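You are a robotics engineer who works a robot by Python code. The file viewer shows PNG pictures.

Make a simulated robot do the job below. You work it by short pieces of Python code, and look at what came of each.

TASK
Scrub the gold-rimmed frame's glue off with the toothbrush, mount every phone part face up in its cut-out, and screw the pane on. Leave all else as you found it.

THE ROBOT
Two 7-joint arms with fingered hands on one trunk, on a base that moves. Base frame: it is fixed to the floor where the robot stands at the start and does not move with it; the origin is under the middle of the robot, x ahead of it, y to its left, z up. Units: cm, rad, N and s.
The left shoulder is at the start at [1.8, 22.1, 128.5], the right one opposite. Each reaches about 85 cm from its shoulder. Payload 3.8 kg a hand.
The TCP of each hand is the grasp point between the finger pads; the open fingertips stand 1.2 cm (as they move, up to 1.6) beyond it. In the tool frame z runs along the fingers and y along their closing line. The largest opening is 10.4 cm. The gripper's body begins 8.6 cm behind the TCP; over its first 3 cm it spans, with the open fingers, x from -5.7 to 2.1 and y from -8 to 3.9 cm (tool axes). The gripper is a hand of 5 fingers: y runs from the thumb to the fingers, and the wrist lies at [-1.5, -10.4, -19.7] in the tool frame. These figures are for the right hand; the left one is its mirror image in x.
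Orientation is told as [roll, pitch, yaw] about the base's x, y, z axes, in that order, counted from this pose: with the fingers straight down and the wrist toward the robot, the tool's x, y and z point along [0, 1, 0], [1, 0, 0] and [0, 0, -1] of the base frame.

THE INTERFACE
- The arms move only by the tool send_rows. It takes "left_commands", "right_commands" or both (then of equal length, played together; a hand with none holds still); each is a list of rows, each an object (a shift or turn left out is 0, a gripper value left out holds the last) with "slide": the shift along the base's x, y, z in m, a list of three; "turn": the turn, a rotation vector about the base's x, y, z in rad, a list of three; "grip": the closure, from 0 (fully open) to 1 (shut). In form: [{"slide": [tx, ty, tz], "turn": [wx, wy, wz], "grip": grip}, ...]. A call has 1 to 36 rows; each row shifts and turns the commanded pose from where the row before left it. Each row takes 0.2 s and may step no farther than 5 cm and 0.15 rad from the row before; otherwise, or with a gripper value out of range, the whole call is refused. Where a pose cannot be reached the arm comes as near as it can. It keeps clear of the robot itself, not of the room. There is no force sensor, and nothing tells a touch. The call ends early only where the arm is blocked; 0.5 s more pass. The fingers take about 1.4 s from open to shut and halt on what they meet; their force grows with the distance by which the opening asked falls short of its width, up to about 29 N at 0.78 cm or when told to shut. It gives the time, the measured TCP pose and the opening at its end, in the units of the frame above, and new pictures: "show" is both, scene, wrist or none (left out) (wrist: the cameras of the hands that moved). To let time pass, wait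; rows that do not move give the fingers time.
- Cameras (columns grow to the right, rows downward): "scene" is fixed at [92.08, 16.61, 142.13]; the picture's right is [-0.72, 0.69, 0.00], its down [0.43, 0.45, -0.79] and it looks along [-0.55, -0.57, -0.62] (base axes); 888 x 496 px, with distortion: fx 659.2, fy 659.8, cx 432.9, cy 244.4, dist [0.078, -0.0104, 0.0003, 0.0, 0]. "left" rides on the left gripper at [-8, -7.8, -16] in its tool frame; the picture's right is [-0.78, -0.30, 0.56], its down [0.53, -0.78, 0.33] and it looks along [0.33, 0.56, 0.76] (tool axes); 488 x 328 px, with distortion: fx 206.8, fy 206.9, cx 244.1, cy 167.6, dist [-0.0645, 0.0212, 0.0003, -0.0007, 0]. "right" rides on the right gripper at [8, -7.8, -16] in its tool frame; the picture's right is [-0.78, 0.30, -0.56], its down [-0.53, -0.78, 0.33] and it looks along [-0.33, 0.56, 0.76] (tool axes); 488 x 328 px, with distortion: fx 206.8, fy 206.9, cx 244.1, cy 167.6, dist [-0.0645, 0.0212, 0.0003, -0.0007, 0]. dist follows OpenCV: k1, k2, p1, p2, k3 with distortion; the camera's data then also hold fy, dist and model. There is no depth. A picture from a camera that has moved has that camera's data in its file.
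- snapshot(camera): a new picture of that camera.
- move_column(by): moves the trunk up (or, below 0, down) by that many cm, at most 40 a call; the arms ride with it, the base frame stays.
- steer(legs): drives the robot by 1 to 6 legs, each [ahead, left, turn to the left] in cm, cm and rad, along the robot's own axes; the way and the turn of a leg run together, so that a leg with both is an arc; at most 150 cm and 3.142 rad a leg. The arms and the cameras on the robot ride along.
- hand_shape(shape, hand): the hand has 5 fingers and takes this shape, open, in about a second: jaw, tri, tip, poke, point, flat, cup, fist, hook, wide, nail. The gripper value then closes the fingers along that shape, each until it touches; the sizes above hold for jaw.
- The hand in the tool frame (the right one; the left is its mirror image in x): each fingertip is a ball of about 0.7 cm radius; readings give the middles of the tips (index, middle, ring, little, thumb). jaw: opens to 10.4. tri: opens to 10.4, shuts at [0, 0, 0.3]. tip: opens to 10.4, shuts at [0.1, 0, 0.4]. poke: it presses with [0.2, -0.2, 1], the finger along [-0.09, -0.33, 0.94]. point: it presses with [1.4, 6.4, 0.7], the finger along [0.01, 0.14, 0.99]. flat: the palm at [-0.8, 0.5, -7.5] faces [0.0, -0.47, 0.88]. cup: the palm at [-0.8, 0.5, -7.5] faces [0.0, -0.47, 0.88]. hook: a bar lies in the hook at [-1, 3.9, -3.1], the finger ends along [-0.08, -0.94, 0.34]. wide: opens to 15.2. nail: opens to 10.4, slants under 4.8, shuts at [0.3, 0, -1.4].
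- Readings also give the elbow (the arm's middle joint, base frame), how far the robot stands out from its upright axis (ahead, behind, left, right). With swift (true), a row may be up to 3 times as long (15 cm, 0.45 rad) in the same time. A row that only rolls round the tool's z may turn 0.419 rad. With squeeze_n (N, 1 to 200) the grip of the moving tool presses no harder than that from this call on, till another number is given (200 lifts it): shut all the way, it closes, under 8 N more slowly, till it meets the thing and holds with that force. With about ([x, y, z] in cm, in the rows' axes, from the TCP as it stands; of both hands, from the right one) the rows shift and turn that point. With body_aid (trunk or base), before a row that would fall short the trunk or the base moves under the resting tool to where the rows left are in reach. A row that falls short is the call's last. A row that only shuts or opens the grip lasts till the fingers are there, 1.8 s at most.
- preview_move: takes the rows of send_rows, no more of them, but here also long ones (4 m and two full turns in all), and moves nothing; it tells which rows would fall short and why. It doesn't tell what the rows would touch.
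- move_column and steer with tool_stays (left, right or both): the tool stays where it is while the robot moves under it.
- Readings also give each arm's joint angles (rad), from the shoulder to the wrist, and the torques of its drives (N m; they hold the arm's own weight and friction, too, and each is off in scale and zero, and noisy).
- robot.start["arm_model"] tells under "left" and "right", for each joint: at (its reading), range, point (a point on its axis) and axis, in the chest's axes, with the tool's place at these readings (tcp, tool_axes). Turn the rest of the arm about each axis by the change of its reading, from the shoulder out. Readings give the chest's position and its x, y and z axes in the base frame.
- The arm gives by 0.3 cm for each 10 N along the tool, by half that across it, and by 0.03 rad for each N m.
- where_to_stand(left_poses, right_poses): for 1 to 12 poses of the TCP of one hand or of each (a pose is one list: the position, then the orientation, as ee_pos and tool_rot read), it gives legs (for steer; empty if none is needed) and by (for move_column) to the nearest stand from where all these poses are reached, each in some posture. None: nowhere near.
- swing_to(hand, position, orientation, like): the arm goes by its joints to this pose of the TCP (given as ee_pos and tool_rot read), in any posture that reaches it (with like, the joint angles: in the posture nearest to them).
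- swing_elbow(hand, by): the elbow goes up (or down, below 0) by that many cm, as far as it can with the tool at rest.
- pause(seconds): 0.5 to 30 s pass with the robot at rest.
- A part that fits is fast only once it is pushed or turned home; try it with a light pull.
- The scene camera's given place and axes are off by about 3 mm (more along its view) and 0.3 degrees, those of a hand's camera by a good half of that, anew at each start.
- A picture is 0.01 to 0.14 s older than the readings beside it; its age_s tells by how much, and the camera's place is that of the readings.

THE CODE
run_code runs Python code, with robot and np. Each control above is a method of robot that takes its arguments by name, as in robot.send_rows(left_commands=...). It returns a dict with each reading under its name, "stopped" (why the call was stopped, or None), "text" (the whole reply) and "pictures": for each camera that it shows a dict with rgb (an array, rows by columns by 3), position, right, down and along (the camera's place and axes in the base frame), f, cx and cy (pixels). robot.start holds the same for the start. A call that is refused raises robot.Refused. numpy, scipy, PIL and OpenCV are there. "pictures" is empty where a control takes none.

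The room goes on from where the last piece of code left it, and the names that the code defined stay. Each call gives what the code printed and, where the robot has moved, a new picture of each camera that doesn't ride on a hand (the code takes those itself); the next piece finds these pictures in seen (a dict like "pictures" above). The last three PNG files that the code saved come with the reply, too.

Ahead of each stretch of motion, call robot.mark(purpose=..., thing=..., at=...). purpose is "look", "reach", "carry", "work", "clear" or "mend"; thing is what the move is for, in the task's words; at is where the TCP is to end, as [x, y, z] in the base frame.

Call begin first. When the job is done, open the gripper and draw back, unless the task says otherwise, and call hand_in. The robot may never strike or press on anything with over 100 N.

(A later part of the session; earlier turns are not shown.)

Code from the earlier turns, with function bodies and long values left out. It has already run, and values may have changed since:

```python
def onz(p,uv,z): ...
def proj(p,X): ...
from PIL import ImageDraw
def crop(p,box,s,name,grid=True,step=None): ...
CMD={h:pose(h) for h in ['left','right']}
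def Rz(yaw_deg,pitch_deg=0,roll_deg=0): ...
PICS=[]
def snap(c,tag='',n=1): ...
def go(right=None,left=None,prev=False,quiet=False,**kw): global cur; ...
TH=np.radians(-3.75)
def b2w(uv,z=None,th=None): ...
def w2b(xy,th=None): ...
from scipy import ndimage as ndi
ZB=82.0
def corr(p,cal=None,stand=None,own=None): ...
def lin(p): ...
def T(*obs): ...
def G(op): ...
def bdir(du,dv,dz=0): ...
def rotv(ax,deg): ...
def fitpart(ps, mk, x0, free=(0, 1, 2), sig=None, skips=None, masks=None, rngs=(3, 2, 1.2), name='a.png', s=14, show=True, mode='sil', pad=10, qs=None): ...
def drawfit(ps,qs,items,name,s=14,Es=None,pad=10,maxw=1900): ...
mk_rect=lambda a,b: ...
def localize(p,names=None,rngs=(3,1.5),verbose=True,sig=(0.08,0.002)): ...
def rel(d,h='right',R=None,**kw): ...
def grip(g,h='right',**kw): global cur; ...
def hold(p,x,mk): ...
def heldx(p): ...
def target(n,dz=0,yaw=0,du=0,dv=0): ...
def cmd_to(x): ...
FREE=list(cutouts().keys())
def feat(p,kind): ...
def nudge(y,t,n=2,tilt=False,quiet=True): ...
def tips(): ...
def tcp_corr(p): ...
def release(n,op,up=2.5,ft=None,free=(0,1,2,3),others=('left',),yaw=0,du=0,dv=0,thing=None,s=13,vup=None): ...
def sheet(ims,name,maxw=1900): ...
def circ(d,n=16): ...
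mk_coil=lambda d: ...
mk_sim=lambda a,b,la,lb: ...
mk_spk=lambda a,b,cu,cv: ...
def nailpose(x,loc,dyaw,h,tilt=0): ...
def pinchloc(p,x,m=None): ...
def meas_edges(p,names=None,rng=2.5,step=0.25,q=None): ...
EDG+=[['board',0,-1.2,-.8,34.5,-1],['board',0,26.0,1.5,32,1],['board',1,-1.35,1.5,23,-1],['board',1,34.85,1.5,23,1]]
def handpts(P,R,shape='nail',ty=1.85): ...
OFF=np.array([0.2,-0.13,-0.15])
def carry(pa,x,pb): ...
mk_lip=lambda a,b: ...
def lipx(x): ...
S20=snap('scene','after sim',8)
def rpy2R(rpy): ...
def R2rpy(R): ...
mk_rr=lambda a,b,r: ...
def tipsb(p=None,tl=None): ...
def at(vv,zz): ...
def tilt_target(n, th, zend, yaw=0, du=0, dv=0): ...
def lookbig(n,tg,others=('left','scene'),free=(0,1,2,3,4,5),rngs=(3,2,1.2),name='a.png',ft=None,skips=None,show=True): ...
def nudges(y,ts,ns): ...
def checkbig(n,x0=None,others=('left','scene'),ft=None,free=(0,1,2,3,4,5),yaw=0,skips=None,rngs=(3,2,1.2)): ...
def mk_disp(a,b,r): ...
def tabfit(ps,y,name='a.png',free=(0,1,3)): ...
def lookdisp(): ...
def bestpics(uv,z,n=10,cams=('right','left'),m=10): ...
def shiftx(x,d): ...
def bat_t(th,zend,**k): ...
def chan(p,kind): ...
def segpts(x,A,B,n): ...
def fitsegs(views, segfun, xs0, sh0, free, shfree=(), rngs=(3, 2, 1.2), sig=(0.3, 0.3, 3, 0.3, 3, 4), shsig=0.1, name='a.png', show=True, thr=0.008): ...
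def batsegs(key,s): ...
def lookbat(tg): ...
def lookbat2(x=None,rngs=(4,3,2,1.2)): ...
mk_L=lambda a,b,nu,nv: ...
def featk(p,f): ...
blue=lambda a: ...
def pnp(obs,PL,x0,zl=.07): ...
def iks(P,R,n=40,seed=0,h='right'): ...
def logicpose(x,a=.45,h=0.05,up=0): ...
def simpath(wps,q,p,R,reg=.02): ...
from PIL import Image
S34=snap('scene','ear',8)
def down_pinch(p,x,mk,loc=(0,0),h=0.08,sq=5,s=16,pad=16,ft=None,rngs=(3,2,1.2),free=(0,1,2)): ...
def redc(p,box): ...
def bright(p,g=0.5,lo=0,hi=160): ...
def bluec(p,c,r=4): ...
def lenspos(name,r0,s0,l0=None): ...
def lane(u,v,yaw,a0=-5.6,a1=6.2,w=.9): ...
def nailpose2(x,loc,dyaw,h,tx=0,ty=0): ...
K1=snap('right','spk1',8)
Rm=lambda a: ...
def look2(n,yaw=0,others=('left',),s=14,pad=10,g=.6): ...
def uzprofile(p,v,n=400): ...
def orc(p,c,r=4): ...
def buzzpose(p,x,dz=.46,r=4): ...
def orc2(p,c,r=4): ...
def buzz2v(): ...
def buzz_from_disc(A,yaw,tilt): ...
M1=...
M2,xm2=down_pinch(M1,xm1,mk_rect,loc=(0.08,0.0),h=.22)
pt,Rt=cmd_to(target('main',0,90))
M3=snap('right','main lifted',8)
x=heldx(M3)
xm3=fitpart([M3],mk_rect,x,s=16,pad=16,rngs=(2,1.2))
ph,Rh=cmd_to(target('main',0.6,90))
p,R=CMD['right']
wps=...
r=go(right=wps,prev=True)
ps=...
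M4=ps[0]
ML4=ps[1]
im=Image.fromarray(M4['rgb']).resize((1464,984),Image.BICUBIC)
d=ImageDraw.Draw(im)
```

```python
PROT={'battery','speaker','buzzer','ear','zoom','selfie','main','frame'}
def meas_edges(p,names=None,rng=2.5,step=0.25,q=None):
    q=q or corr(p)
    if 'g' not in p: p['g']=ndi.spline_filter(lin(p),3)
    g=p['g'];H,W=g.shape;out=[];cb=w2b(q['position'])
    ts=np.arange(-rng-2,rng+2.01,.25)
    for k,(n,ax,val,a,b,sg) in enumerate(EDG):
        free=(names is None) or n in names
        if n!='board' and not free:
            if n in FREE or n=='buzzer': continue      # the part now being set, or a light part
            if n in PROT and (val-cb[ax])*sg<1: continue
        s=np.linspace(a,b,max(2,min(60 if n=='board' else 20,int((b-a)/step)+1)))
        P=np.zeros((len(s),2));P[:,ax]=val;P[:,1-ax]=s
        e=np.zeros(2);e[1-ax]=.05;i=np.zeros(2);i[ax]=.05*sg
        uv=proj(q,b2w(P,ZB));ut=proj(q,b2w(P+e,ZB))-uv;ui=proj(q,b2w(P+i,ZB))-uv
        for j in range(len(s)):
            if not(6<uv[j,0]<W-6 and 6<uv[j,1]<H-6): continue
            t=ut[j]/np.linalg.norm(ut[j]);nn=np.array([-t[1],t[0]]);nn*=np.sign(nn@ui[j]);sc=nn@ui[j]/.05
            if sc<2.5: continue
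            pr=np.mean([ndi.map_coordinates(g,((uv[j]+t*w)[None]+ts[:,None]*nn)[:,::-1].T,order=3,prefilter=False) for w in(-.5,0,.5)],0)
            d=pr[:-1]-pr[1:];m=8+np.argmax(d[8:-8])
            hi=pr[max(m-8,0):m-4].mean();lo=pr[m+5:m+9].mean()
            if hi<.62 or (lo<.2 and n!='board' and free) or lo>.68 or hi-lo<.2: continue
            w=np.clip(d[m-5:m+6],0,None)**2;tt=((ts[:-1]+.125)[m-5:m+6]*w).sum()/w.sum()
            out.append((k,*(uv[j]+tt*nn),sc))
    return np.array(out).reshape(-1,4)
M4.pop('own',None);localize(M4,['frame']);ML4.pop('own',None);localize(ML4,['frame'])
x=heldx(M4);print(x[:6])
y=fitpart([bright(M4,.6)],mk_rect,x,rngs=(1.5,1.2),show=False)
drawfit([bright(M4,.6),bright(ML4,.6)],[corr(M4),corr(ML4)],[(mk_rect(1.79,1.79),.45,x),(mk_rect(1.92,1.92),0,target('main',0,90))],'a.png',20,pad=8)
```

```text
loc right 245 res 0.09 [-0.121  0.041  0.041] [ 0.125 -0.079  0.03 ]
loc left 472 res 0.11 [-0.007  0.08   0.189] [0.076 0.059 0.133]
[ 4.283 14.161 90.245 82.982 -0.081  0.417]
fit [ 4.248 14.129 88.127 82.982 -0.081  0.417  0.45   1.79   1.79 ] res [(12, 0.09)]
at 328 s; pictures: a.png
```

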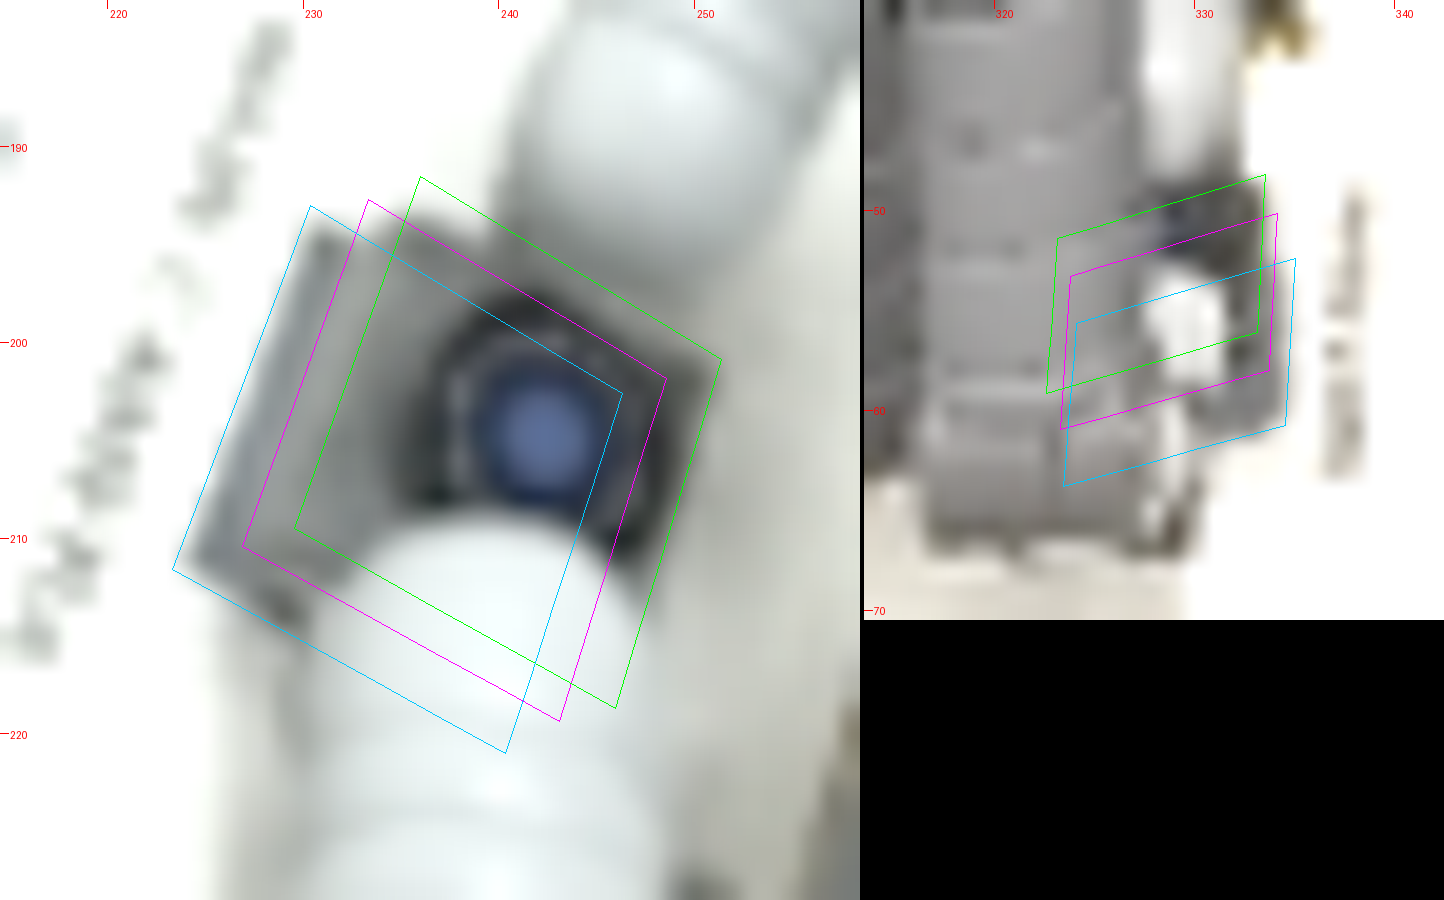

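```python
y=x.copy();y[:4]=[4.283,14.09,89.7,82.91]
hold(M4,y,mk_rect)
nudge(y,target('main',0.05,90),3)
ps,y=look2('main',90,others=('left',),s=20,pad=8);print(bluec(ps[0],(243,204)));tips()
```

```text
in tool [ 0.165 -0.2   -0.411]
loc right 238 res 0.08 [-0.008 -0.016 -0.006] [-0.025 -0.019 -0.139]
loc left 474 res 0.12 [0.016 0.066 0.195] [0.072 0.062 0.124]
carried [ 4.348 14.168 89.976 82.566 -0.263  0.178] to go [-0.023  0.028  0.024] 0.153
[242.099 204.814]
tips [0.31, 1.2, -1.27] [0.29, -1.58, -1.33] gap 2.78
at 328 s; pictures: scene, a.png
```

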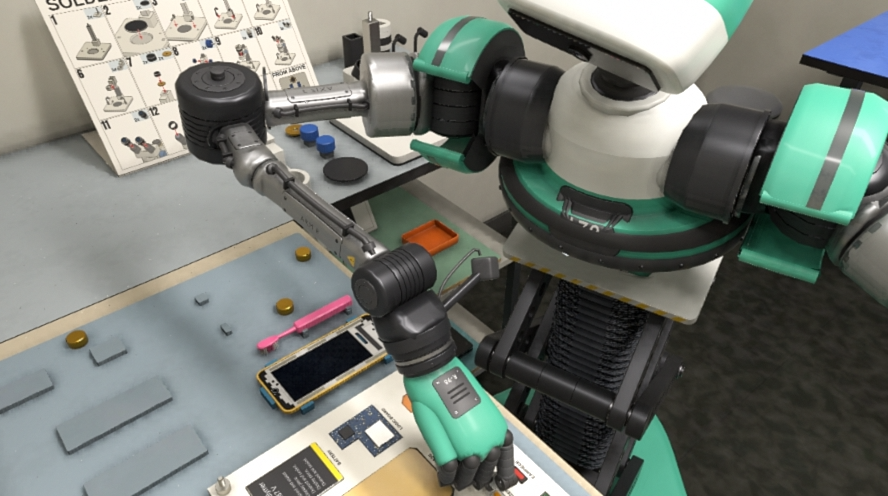

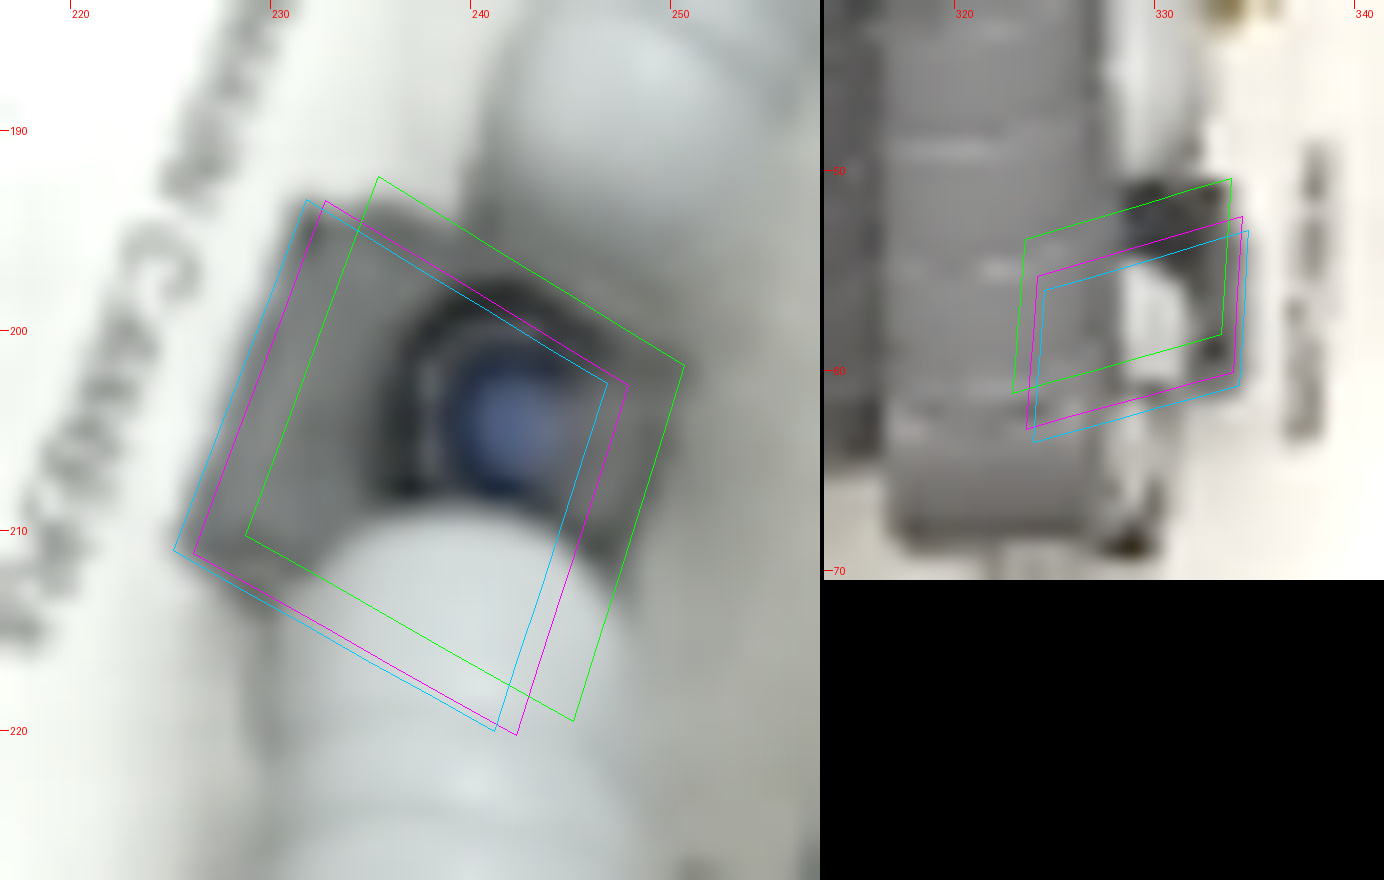

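```python
rel(bdir(-0.02,0.02,-0.32),n=2)
a=snap('right','main in',8);localize(a,['frame']);print(heldx(a)[:4],bluec(a,(243,204)));tips()
pc=release('main',2.6,thing='main camera',others=('left',),yaw=90,s=16)
def lensT(ps,uv,z):
    ob=[(p,bluec(p,proj(corr(p),b2w(uv,z)),4 if p['cam']=='right' else 2)) for p in ps];print([o[1] for o in ob]);return T(*ob)
print('on mat',lensT([M1,PICS[66],K1],[30.6,20.3],81.95))
print('now',lensT([pc[0],pc[1],pc[2]],[4.32,14.2],82.98))
```

```text
right t 329.1 pos [61.94 -9.15 81.91] err [ 0.12 -0.17 -0.  ] rpy [-0.7  0.2 85.4] open 1.15 elbow [60.29, -52.1, 106.11] q [1.932, 0.78, -1.752, 2.133, 1.457, -0.801, 0.155] chest [24.42, -19.39, 105.55]
loc right 238 res 0.10 [-0.081 -0.043 -0.045] [ 0.083 -0.008  0.045]
[ 4.337 14.216 90.162 82.235] [241.995 204.67 ]
tips [0.31, 1.2, -1.27] [0.29, -1.58, -1.33] gap 2.78
grip 330.7 open 2.65 [0.28, 1.99, -1.4] [-0.8, -0.41, -4.76] [0.23, -2.05, -1.5] pos [61.93, -9.14, 81.92] None
[array([235.706, 207.456]), array([283.167,  94.452]), array([318.482,  98.75 ])]
on mat (array([88.424, -5.147, 82.498]), array([30.572, 20.259]), [0.3, 0.11, 0.2])
[array([242.385, 205.652]), array([227.98 , 209.898]), array([328.733,  56.405])]
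now (array([61.826, -9.316, 82.937]), array([ 4.334, 14.225]), [0.02, 0.02, 0.04])
at 332 s; pictures: scene, b.png
```

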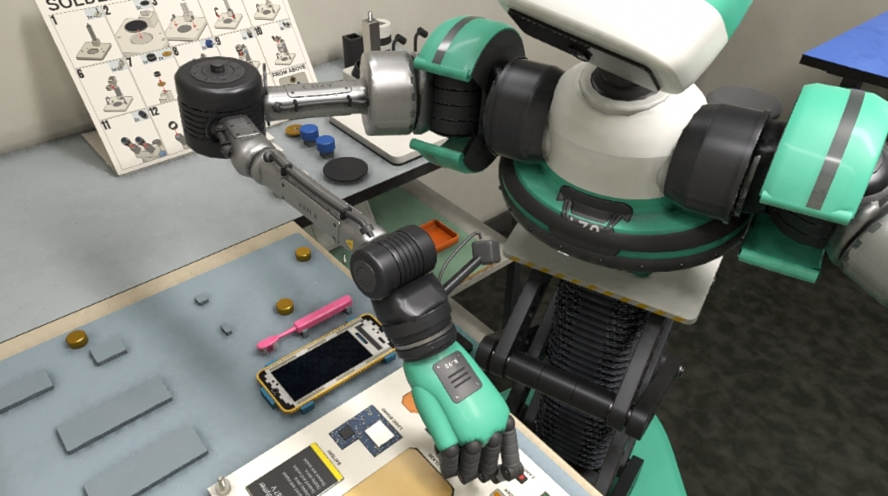

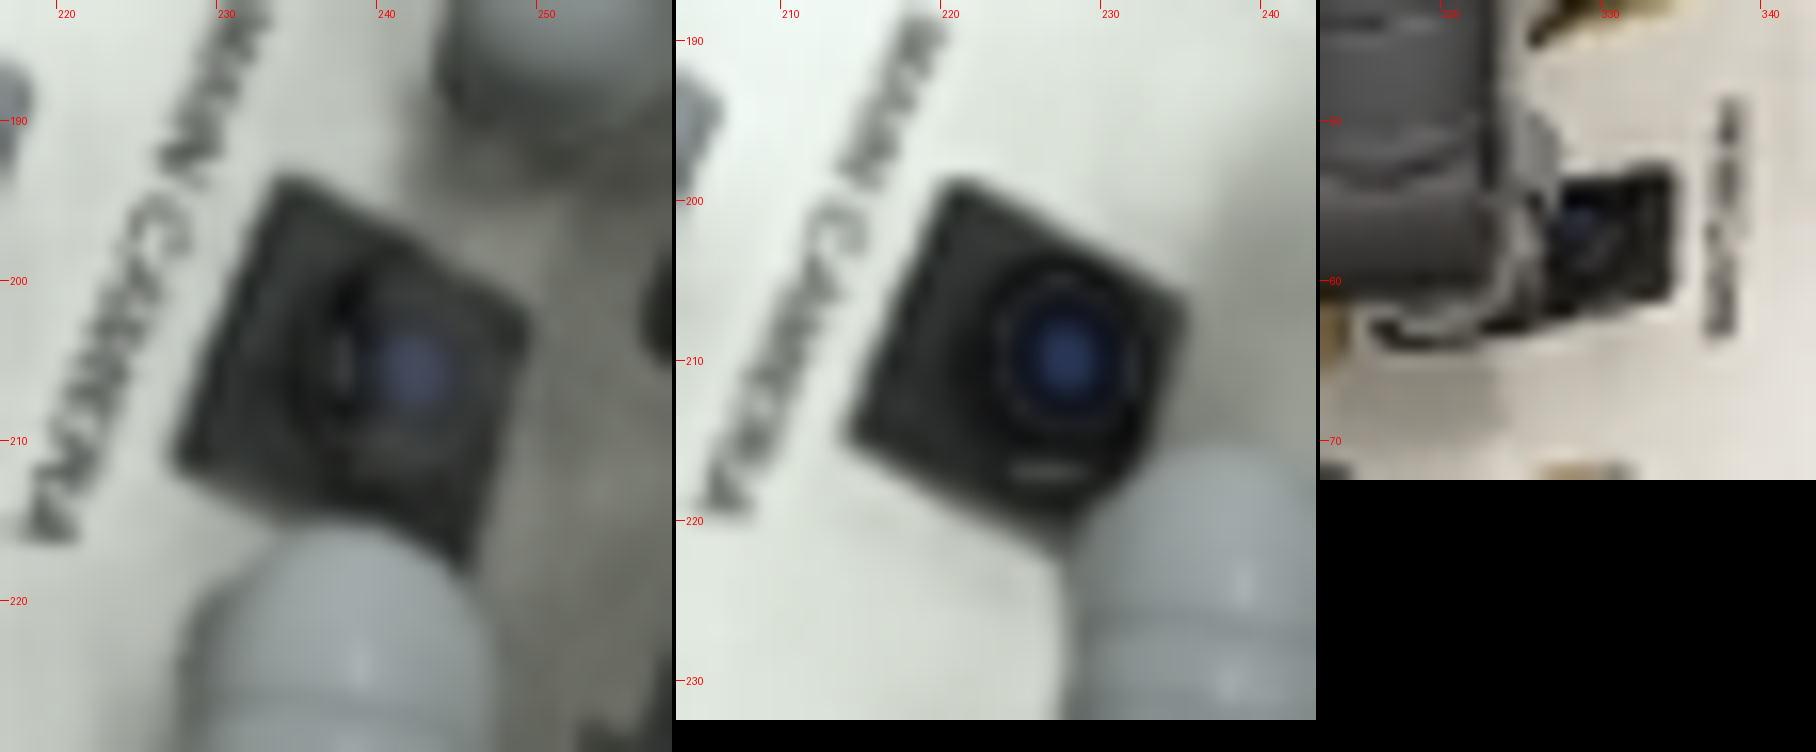

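```python
FREE.remove('main')
S39=snap('scene','frame',12)
bp=bestpics((7.1,-7.85),82.2,30)
crop(S39,(245,285,415,425),10,'a.png')
```

```text
(19.8, 29, 'right', 'scrub5', [222.0, 233.0])
(19.9, 39, 'right', 'preheat', [29.0, 219.0])
(20.1, 33, 'right', 'scrub7', [230.0, 218.0])
(20.3, 31, 'right', 'scrub6', [231.0, 219.0])
(21.3, 21, 'right', 'scrub2', [239.0, 193.0])
(21.4, 24, 'right', 'scrub3', [240.0, 192.0])
(21.4, 27, 'right', 'scrub4', [239.0, 190.0])
(21.7, 18, 'right', 'scrub1', [237.0, 193.0])
(21.7, 221, 'right', 'logic down', [281.0, 311.0])
(21.7, 222, 'right', 'logic pinched', [281.0, 311.0])
(22.5, 220, 'right', 'logic regrasp', [270.0, 313.0])
(22.7, 15, 'right', 'brushhover', [232.0, 193.0])
(24.5, 45, 'right', 'heat3', [231.0, 71.0])
(24.6, 44, 'right', 'heat2', [232.0, 71.0])
(24.6, 46, 'right', 'heat4', [232.0, 71.0])
(24.7, 11, 'right', 'brushgrip', [270.0, 165.0])
(25.2, 42, 'right', 'heat1', [229.0, 75.0])
(25.6, 35, 'right', 'brushback', [266.0, 170.0])
(25.8, 47, 'right', 'heat5', [224.0, 82.0])
(26.0, 224, 'right', 'look logic', [320.0, 277.0])
(26.0, 226, 'right', 'look logic', [320.0, 273.0])
(26.0, 228, 'right', 'rel logic', [321.0, 273.0])
(26.3, 217, 'right', 'look logic', [315.0, 280.0])
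(26.4, 233, 'right', 'pinched', [169.0, 13.0])
(27.2, 56, 'right', 'port2', [351.0, 286.0])
(27.3, 232, 'right', 'ear1', [165.0, 21.0])
(27.4, 229, 'right', 'done logic', [303.0, 272.0])
(27.9, 110, 'right', 'glass2', [80.0, 17.0])
(28.1, 55, 'right', 'port1', [341.0, 283.0])
(28.4, 117, 'right', 'glass6', [82.0, 22.0])
at 332 s; pictures: a.png
```

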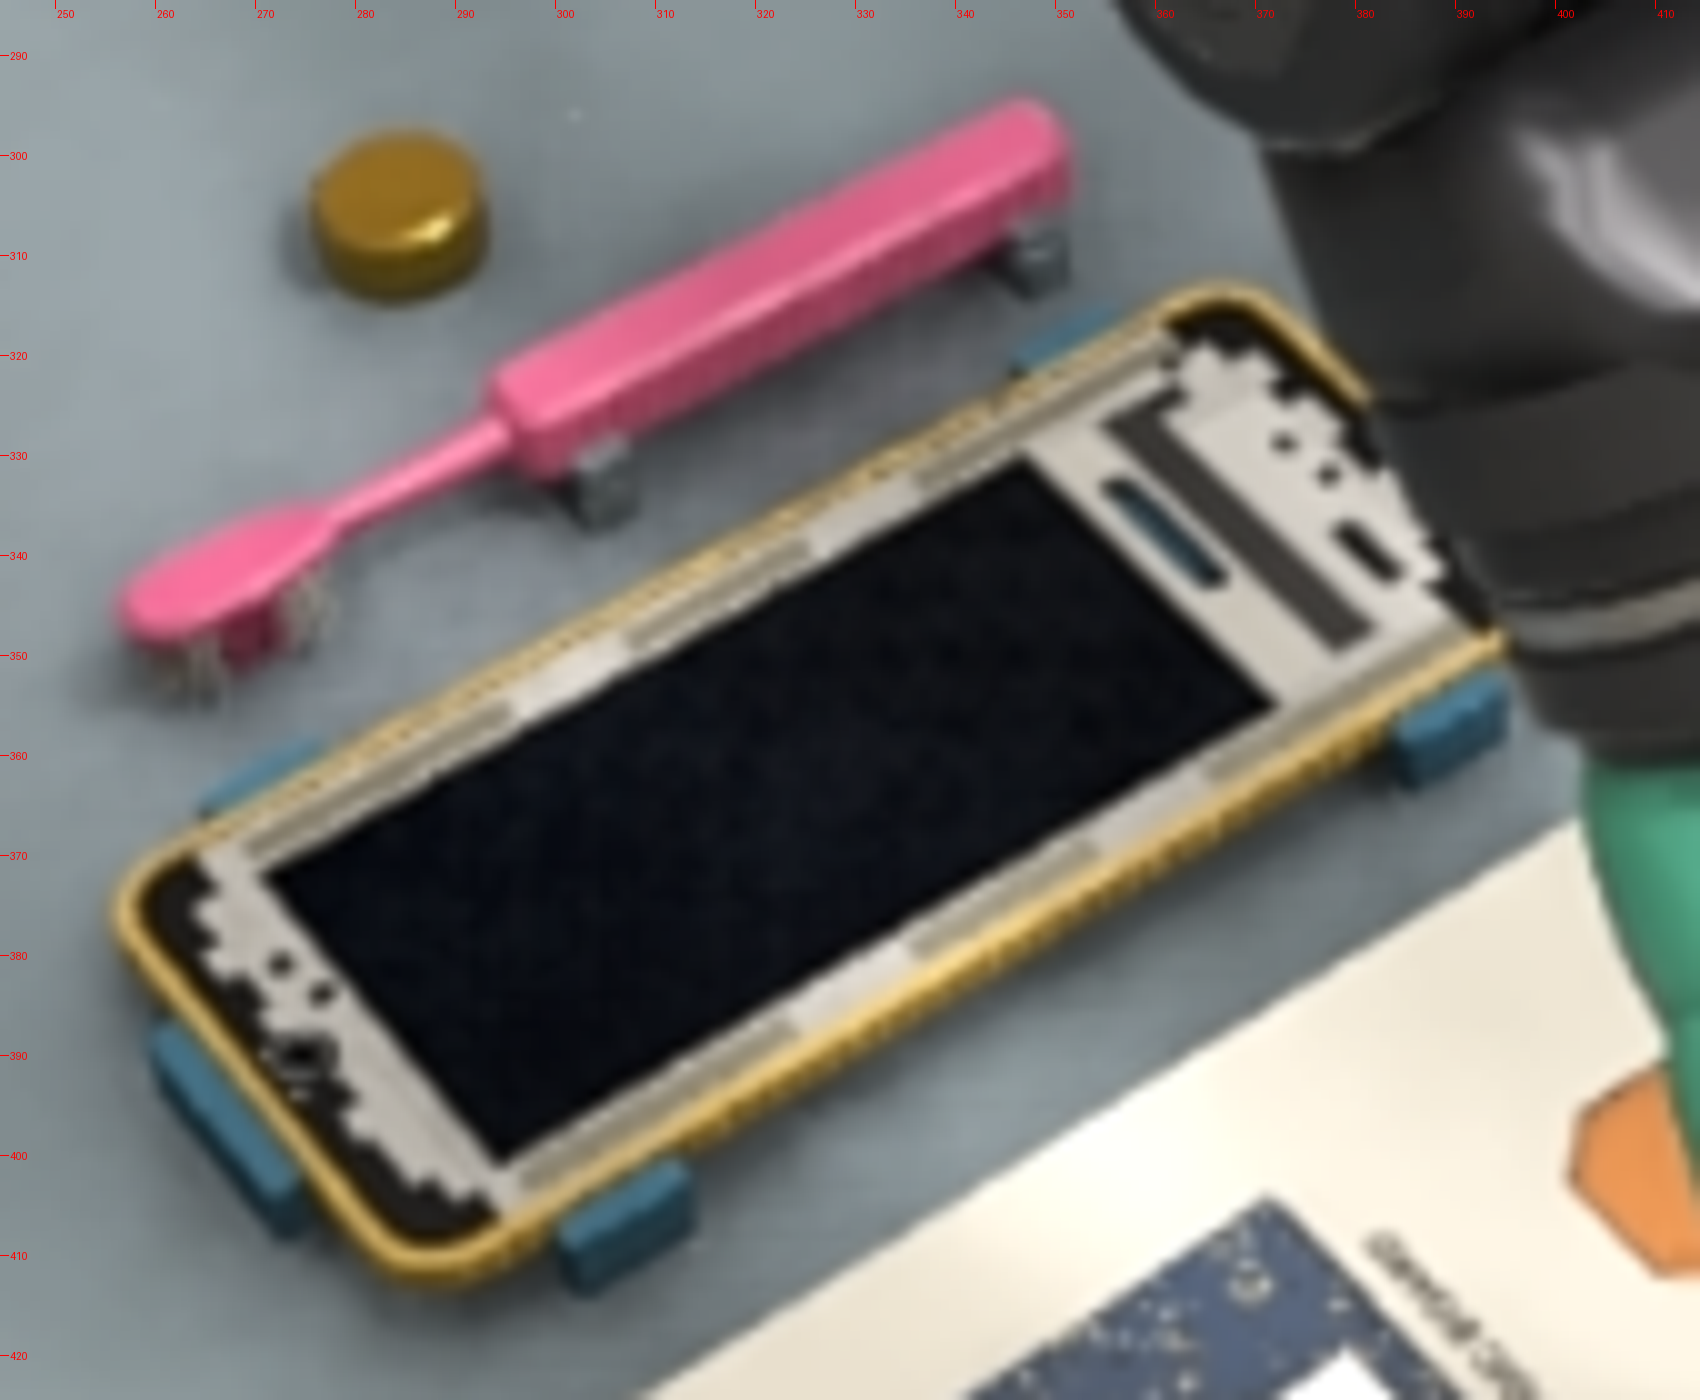

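```python
sheet([crop(PICS[44],(120,20,340,130),8,'/tmp/_t.bmp'),crop(PICS[233],(60,0,260,70),9,'/tmp/_t.bmp')],'a.png')
sheet([crop(PICS[39],(0,110,200,328),4.5,'/tmp/_t.bmp'),crop(PICS[221],(180,228,380,328),4.5,'/tmp/_t.bmp')],'b.png')
```

```text
at 332 s; pictures: a.png, b.png
```

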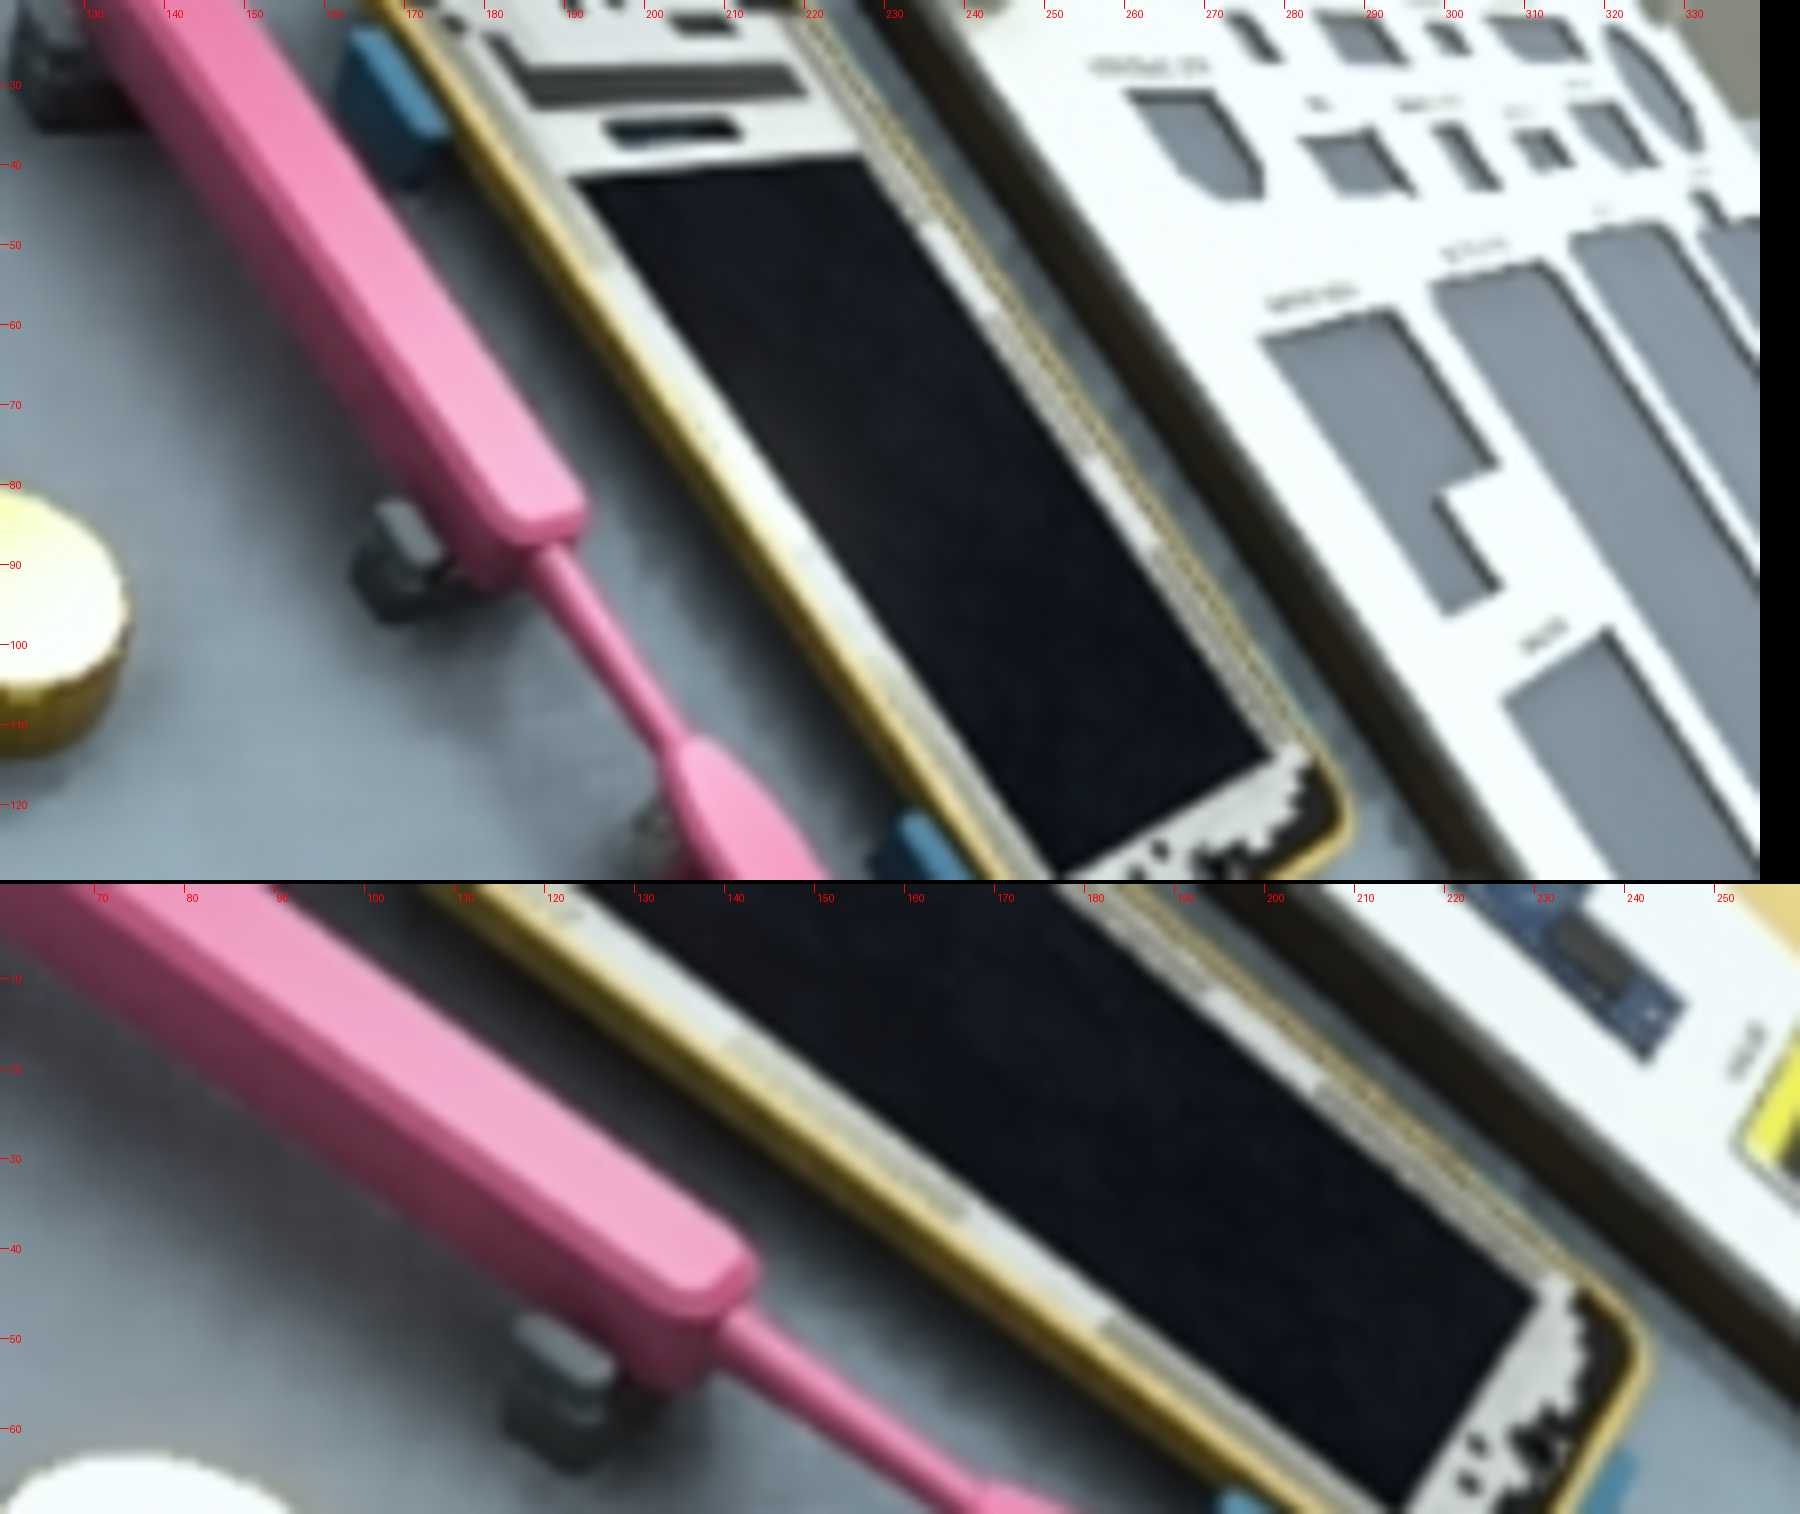

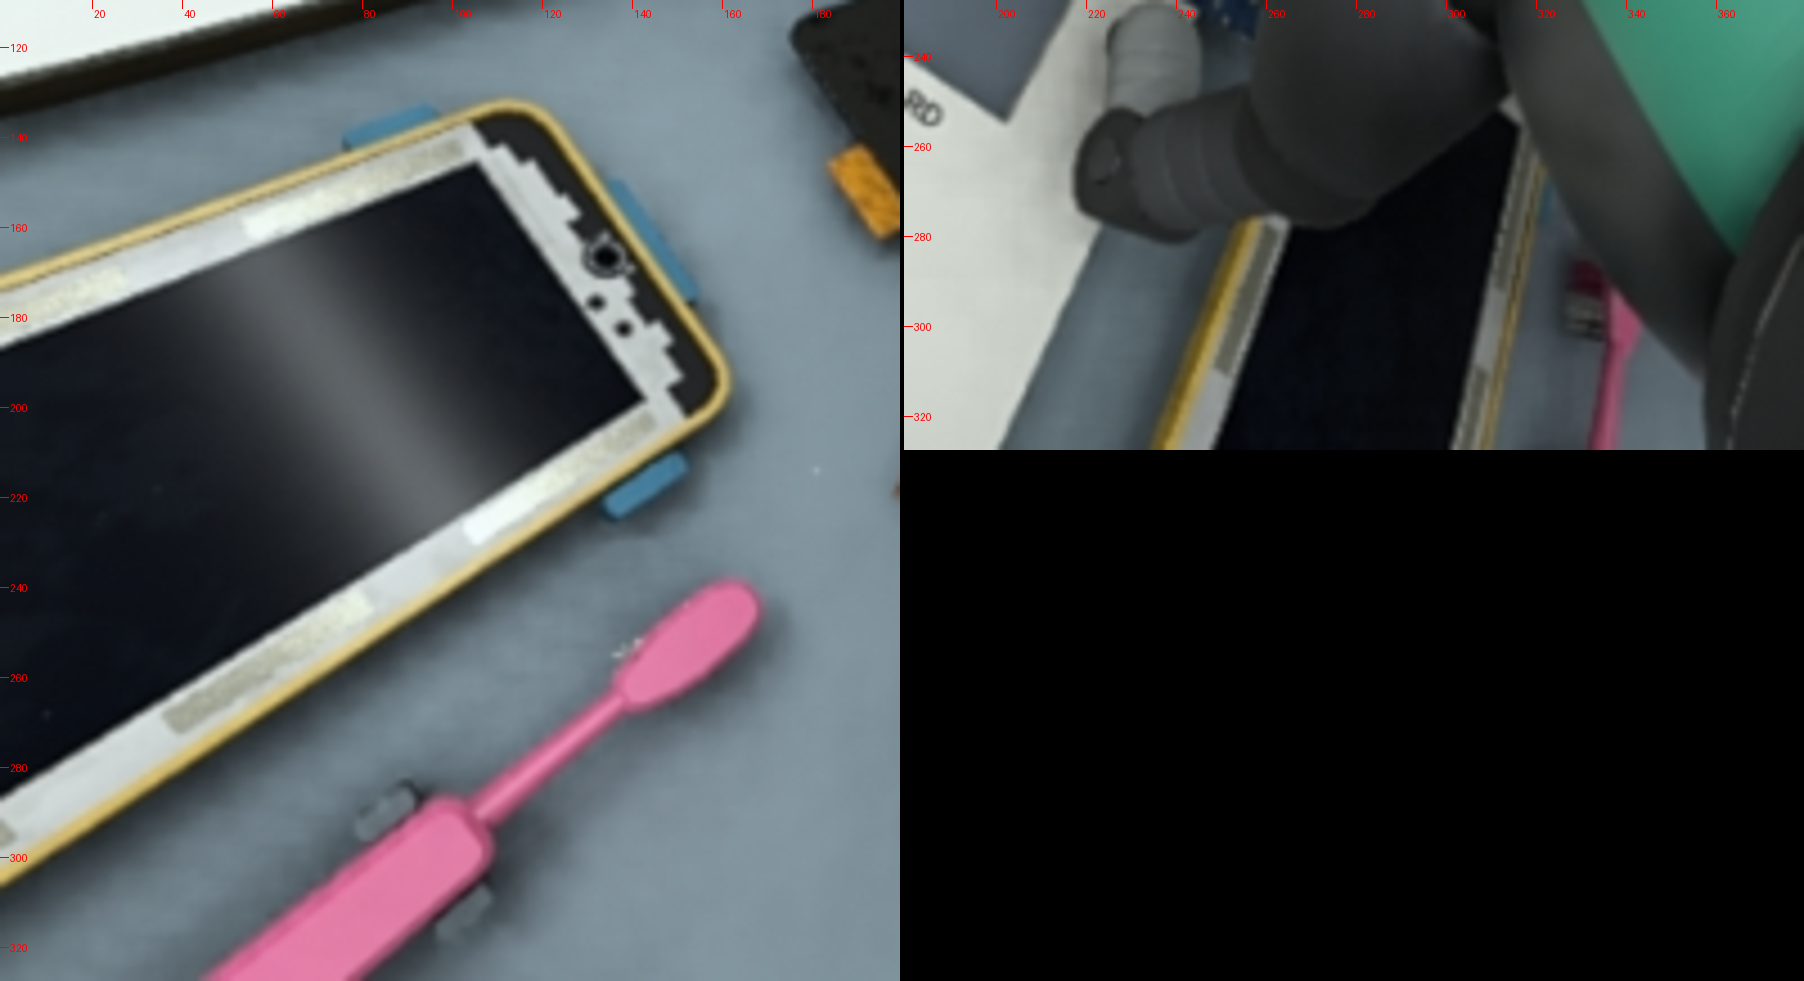

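```python
for p in (PICS[44],PICS[39],PICS[233]): localize(p,None if p is not PICS[233] else ['frame','speaker','buzzer','ear','main','selfie'])
fp=[S34,PICS[44],PICS[39],PICS[233],PICS[221]]
xf=fitpart([feat(p,'rb') for p in fp],mk_rr,[7.1,-7.85,0,81.75,0,0,.42,16.42,7.53,1.0],free=(0,1,2,3,6,7,8,9),sig={6:.2},s=6,pad=6,name='a.png')
```

```text
loc right 510 res 0.07 [ 0.096  0.096 -0.015] [0.097 0.09  0.018]
loc right 167 res 0.05 [-0.139  0.024 -0.046] [0.05  0.106 0.056]
loc right 117 res 0.07 [ 0.003 -0.003 -0.067] [-0.026 -0.052  0.097]
fit [ 7.238 -7.899 -0.156 81.907  0.     0.     0.435 16.399  7.599  0.966] res [(43, 0.1), (65, 0.14), (53, 0.08), (38, 0.17), (12, 0.22)]
at 332 s; pictures: none, as the robot has not moved
```

```python
q=corr(S34);c=w2b(onz(q,np.array([[270.5,372],[294.5,401],[372.5,355],[347,330]]),82.3));print(c)
xk=fitpart(fp[:4],mk_rect,[c[:,0].mean(),c[:,1].mean(),0,82.3,0,0,.0001,c[:2,0].mean()-c[2:,0].mean(),c[1:3,1].mean()-c[[0,3],1].mean()],free=(0,1,2,3,7,8),show=False)
drawfit(fp[:4],[corr(p) for p in fp[:4]],[(mk_rr(*xf[7:]),xf[6],xf),(mk_rect(*xk[7:]),0,xk)],'a.png',6,pad=6,maxw=1850)
```

```text
[[ 13.777 -10.557]
 [ 13.791  -5.027]
 [  3.03   -5.007]
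 [  3.039 -10.517]]
fit [ 8.349 -7.867 -0.089 82.171  0.     0.     0.    10.843  5.579] res [(63, 0.14), (86, 0.08), (42, 0.07), (54, 0.06)]
at 332 s; pictures: a.png
```

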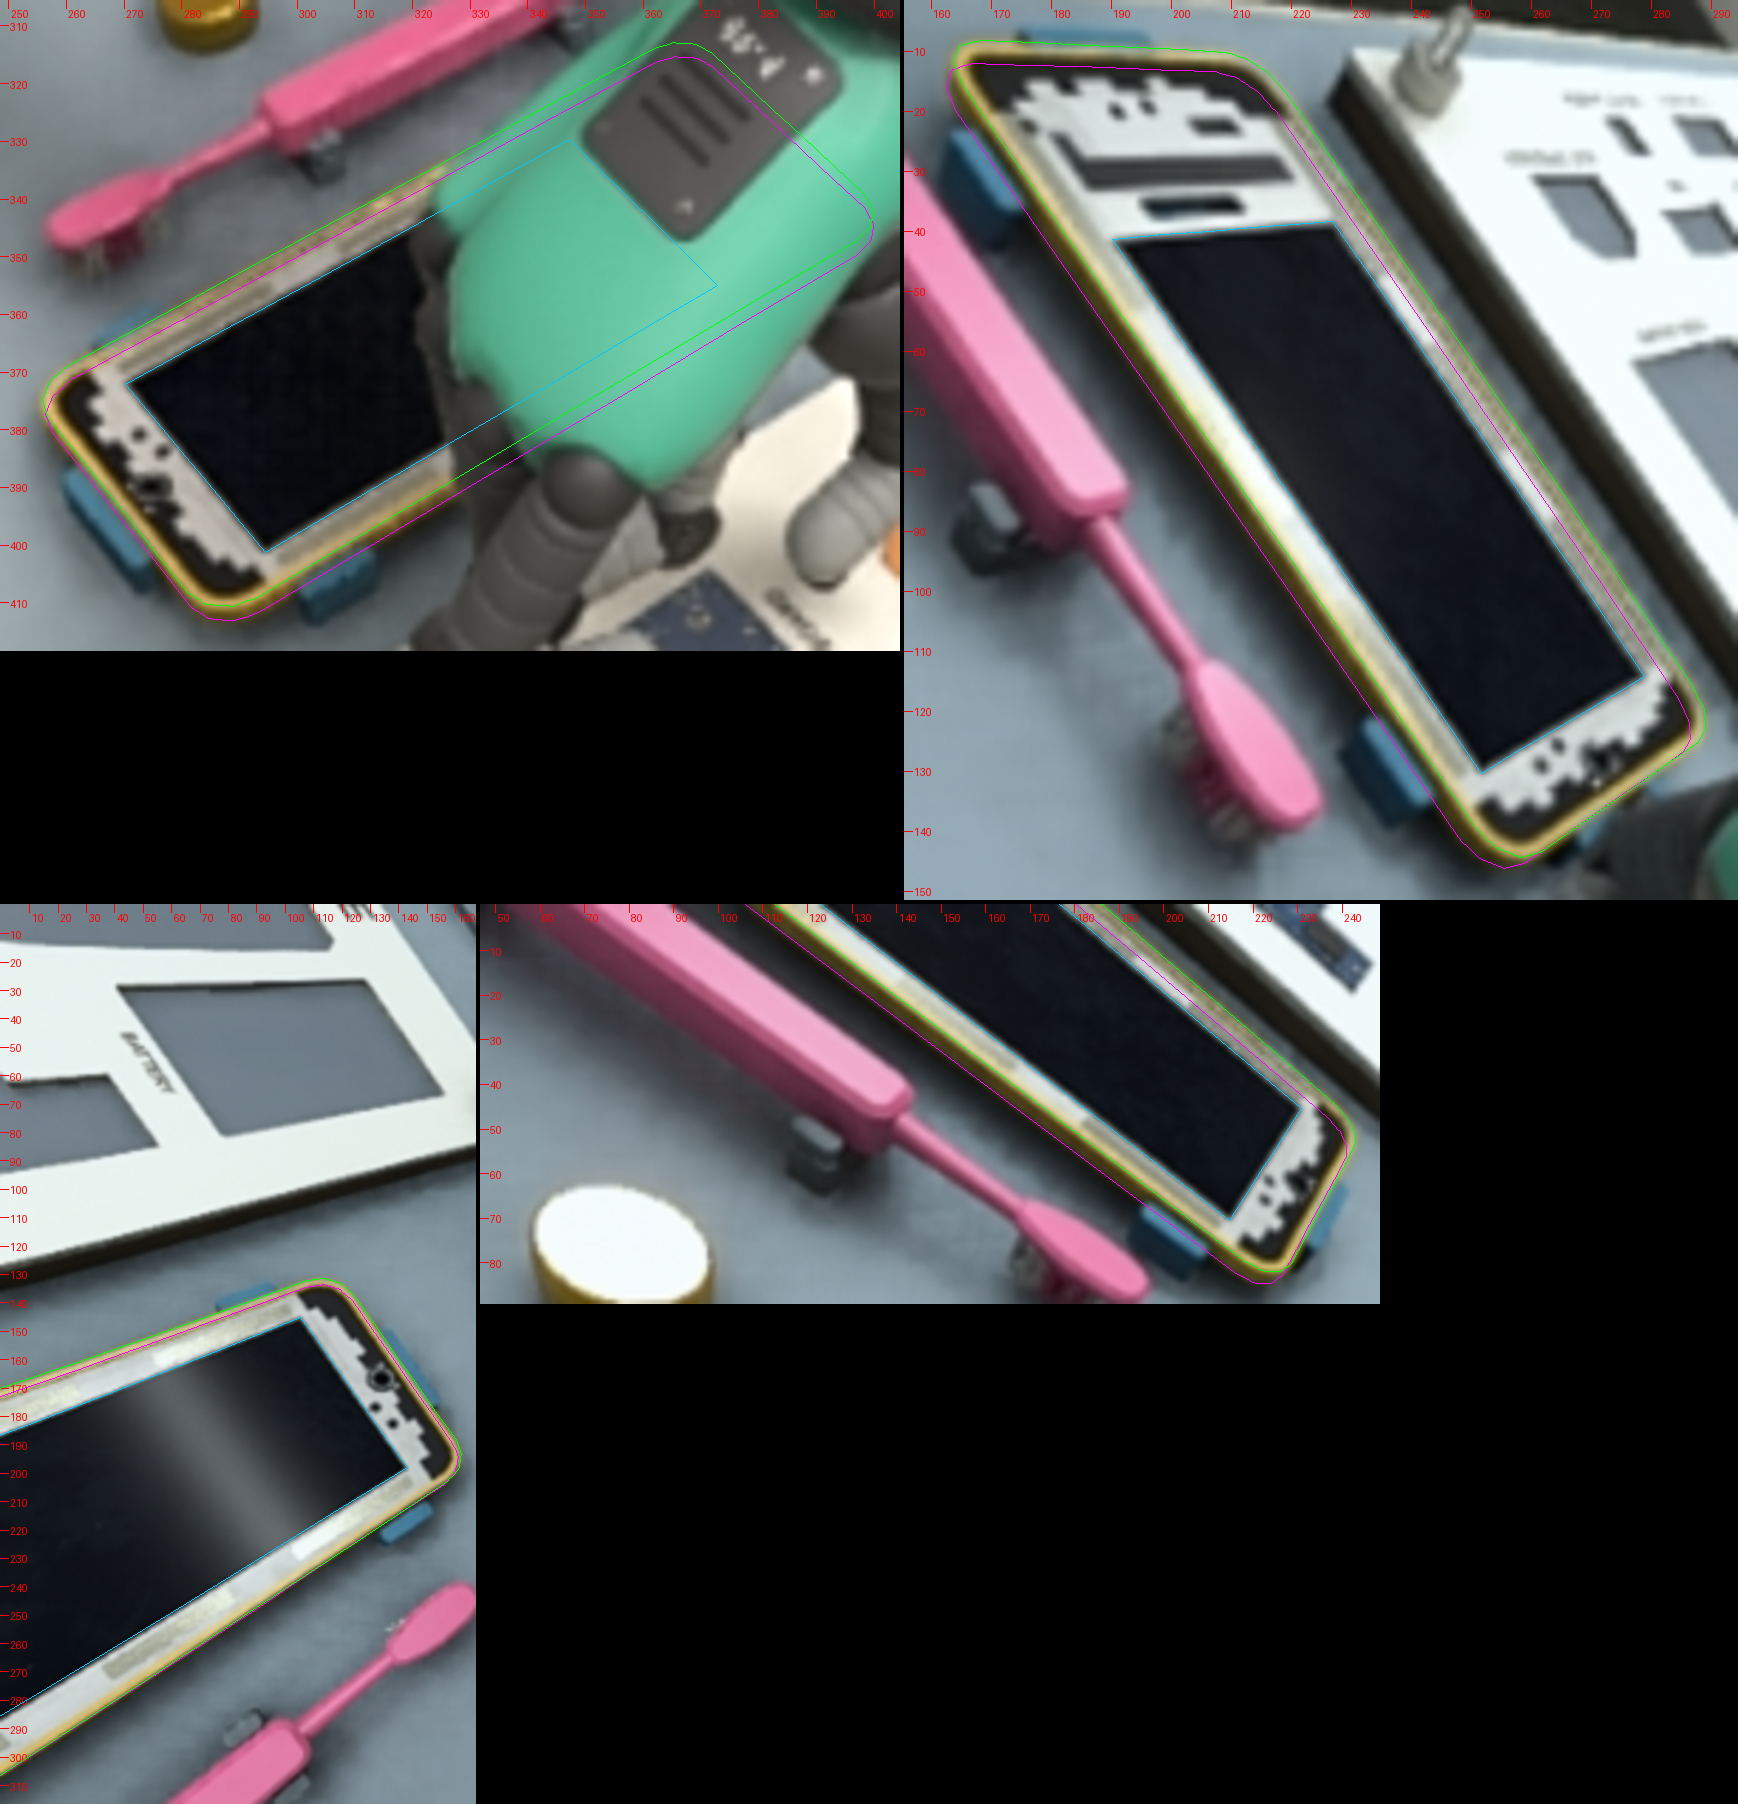

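```python
fp=[S39,S20,PICS[44],PICS[39],PICS[233]]
xf=fitpart([feat(p,'rb') for p in fp],mk_rr,xf,free=(0,1,2,3,6,7,8,9),sig={6:.2},show=False,rngs=(2,1.2))
xk=fitpart(fp,mk_rect,xk,free=(0,1,2,3,7,8),show=False,rngs=(2,1.2))
Rf=Rz(np.degrees(TH)+90+xf[2])
pg=b2w(xf[:2],82.17+.35)-OFF
robot.mark(purpose='reach',thing='frame',at=[float(a) for a in pg+OFF])
p,R=CMD['right']
wps=[dict(p=p+[.3,-3,1.5],n=1),dict(p=pg+[0,2,3.6],R=Rf,g0=G(2.6),g=G(7)),dict(p=pg+[0,0,2.8],n=2,g0=G(7),g=G(8.5))]
go(right=wps)
cur=robot.hand_shape(shape='tri',hand='right')
grip(G(8.5))
H1=snap('right','frame1',10);localize(H1,FREE);tipsb(H1)
xk1_=fitpart([H1],mk_rect,xk,show=False,rngs=(3,2,1.2))
drawfit([H1],[corr(H1)],[(mk_rr(*xf[7:]),xf[6],xf),(mk_rect(*xk[7:]),0,xk1_)],'a.png',6,pad=30)
```

```text
fit [ 7.211 -7.885 -0.232 81.928  0.     0.     0.407 16.455  7.632  0.979] res [(63, 0.09), (72, 0.1), (66, 0.18), (49, 0.1), (36, 0.17)]
fit [ 8.365 -7.88  -0.079 82.177  0.     0.     0.    10.812  5.566] res [(92, 0.07), (92, 0.07), (93, 0.08), (35, 0.07), (51, 0.05)]
right t 333.8 pos [ 63.04 -31.58  85.42] err [ 0.1  -0.14 -0.05] rpy [-0.3  0.3 85.9] open 8.43 elbow [43.19, -68.01, 104.43] q [1.93, 1.604, -1.62, 2.335, 1.934, -1.045, -0.602] chest [24.66, -19.49, 105.31]
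grip 335.6 open 8.41 [0.81, 4.86, 0.43] [-0.97, 5.01, 0.41] [0.0, -5.11, 0.25] pos [63.03, -31.54, 85.45] None
loc right 397 res 0.09 [-0.143  0.125  0.09 ] [-0.038 -0.098  0.052]
   index [ 6.39 -3.07] 84.97 [0.81 4.86 0.43]
   middle [ 8.17 -2.92] 85.0 [-0.97  5.01  0.41]
   thumb [  7.17 -13.04] 85.21 [ 0.   -5.11  0.25]
fit [ 8.335 -7.895  0.076 82.177  0.     0.     0.    10.812  5.566] res [(48, 0.09)]
at 336 s; pictures: scene, a.png
```

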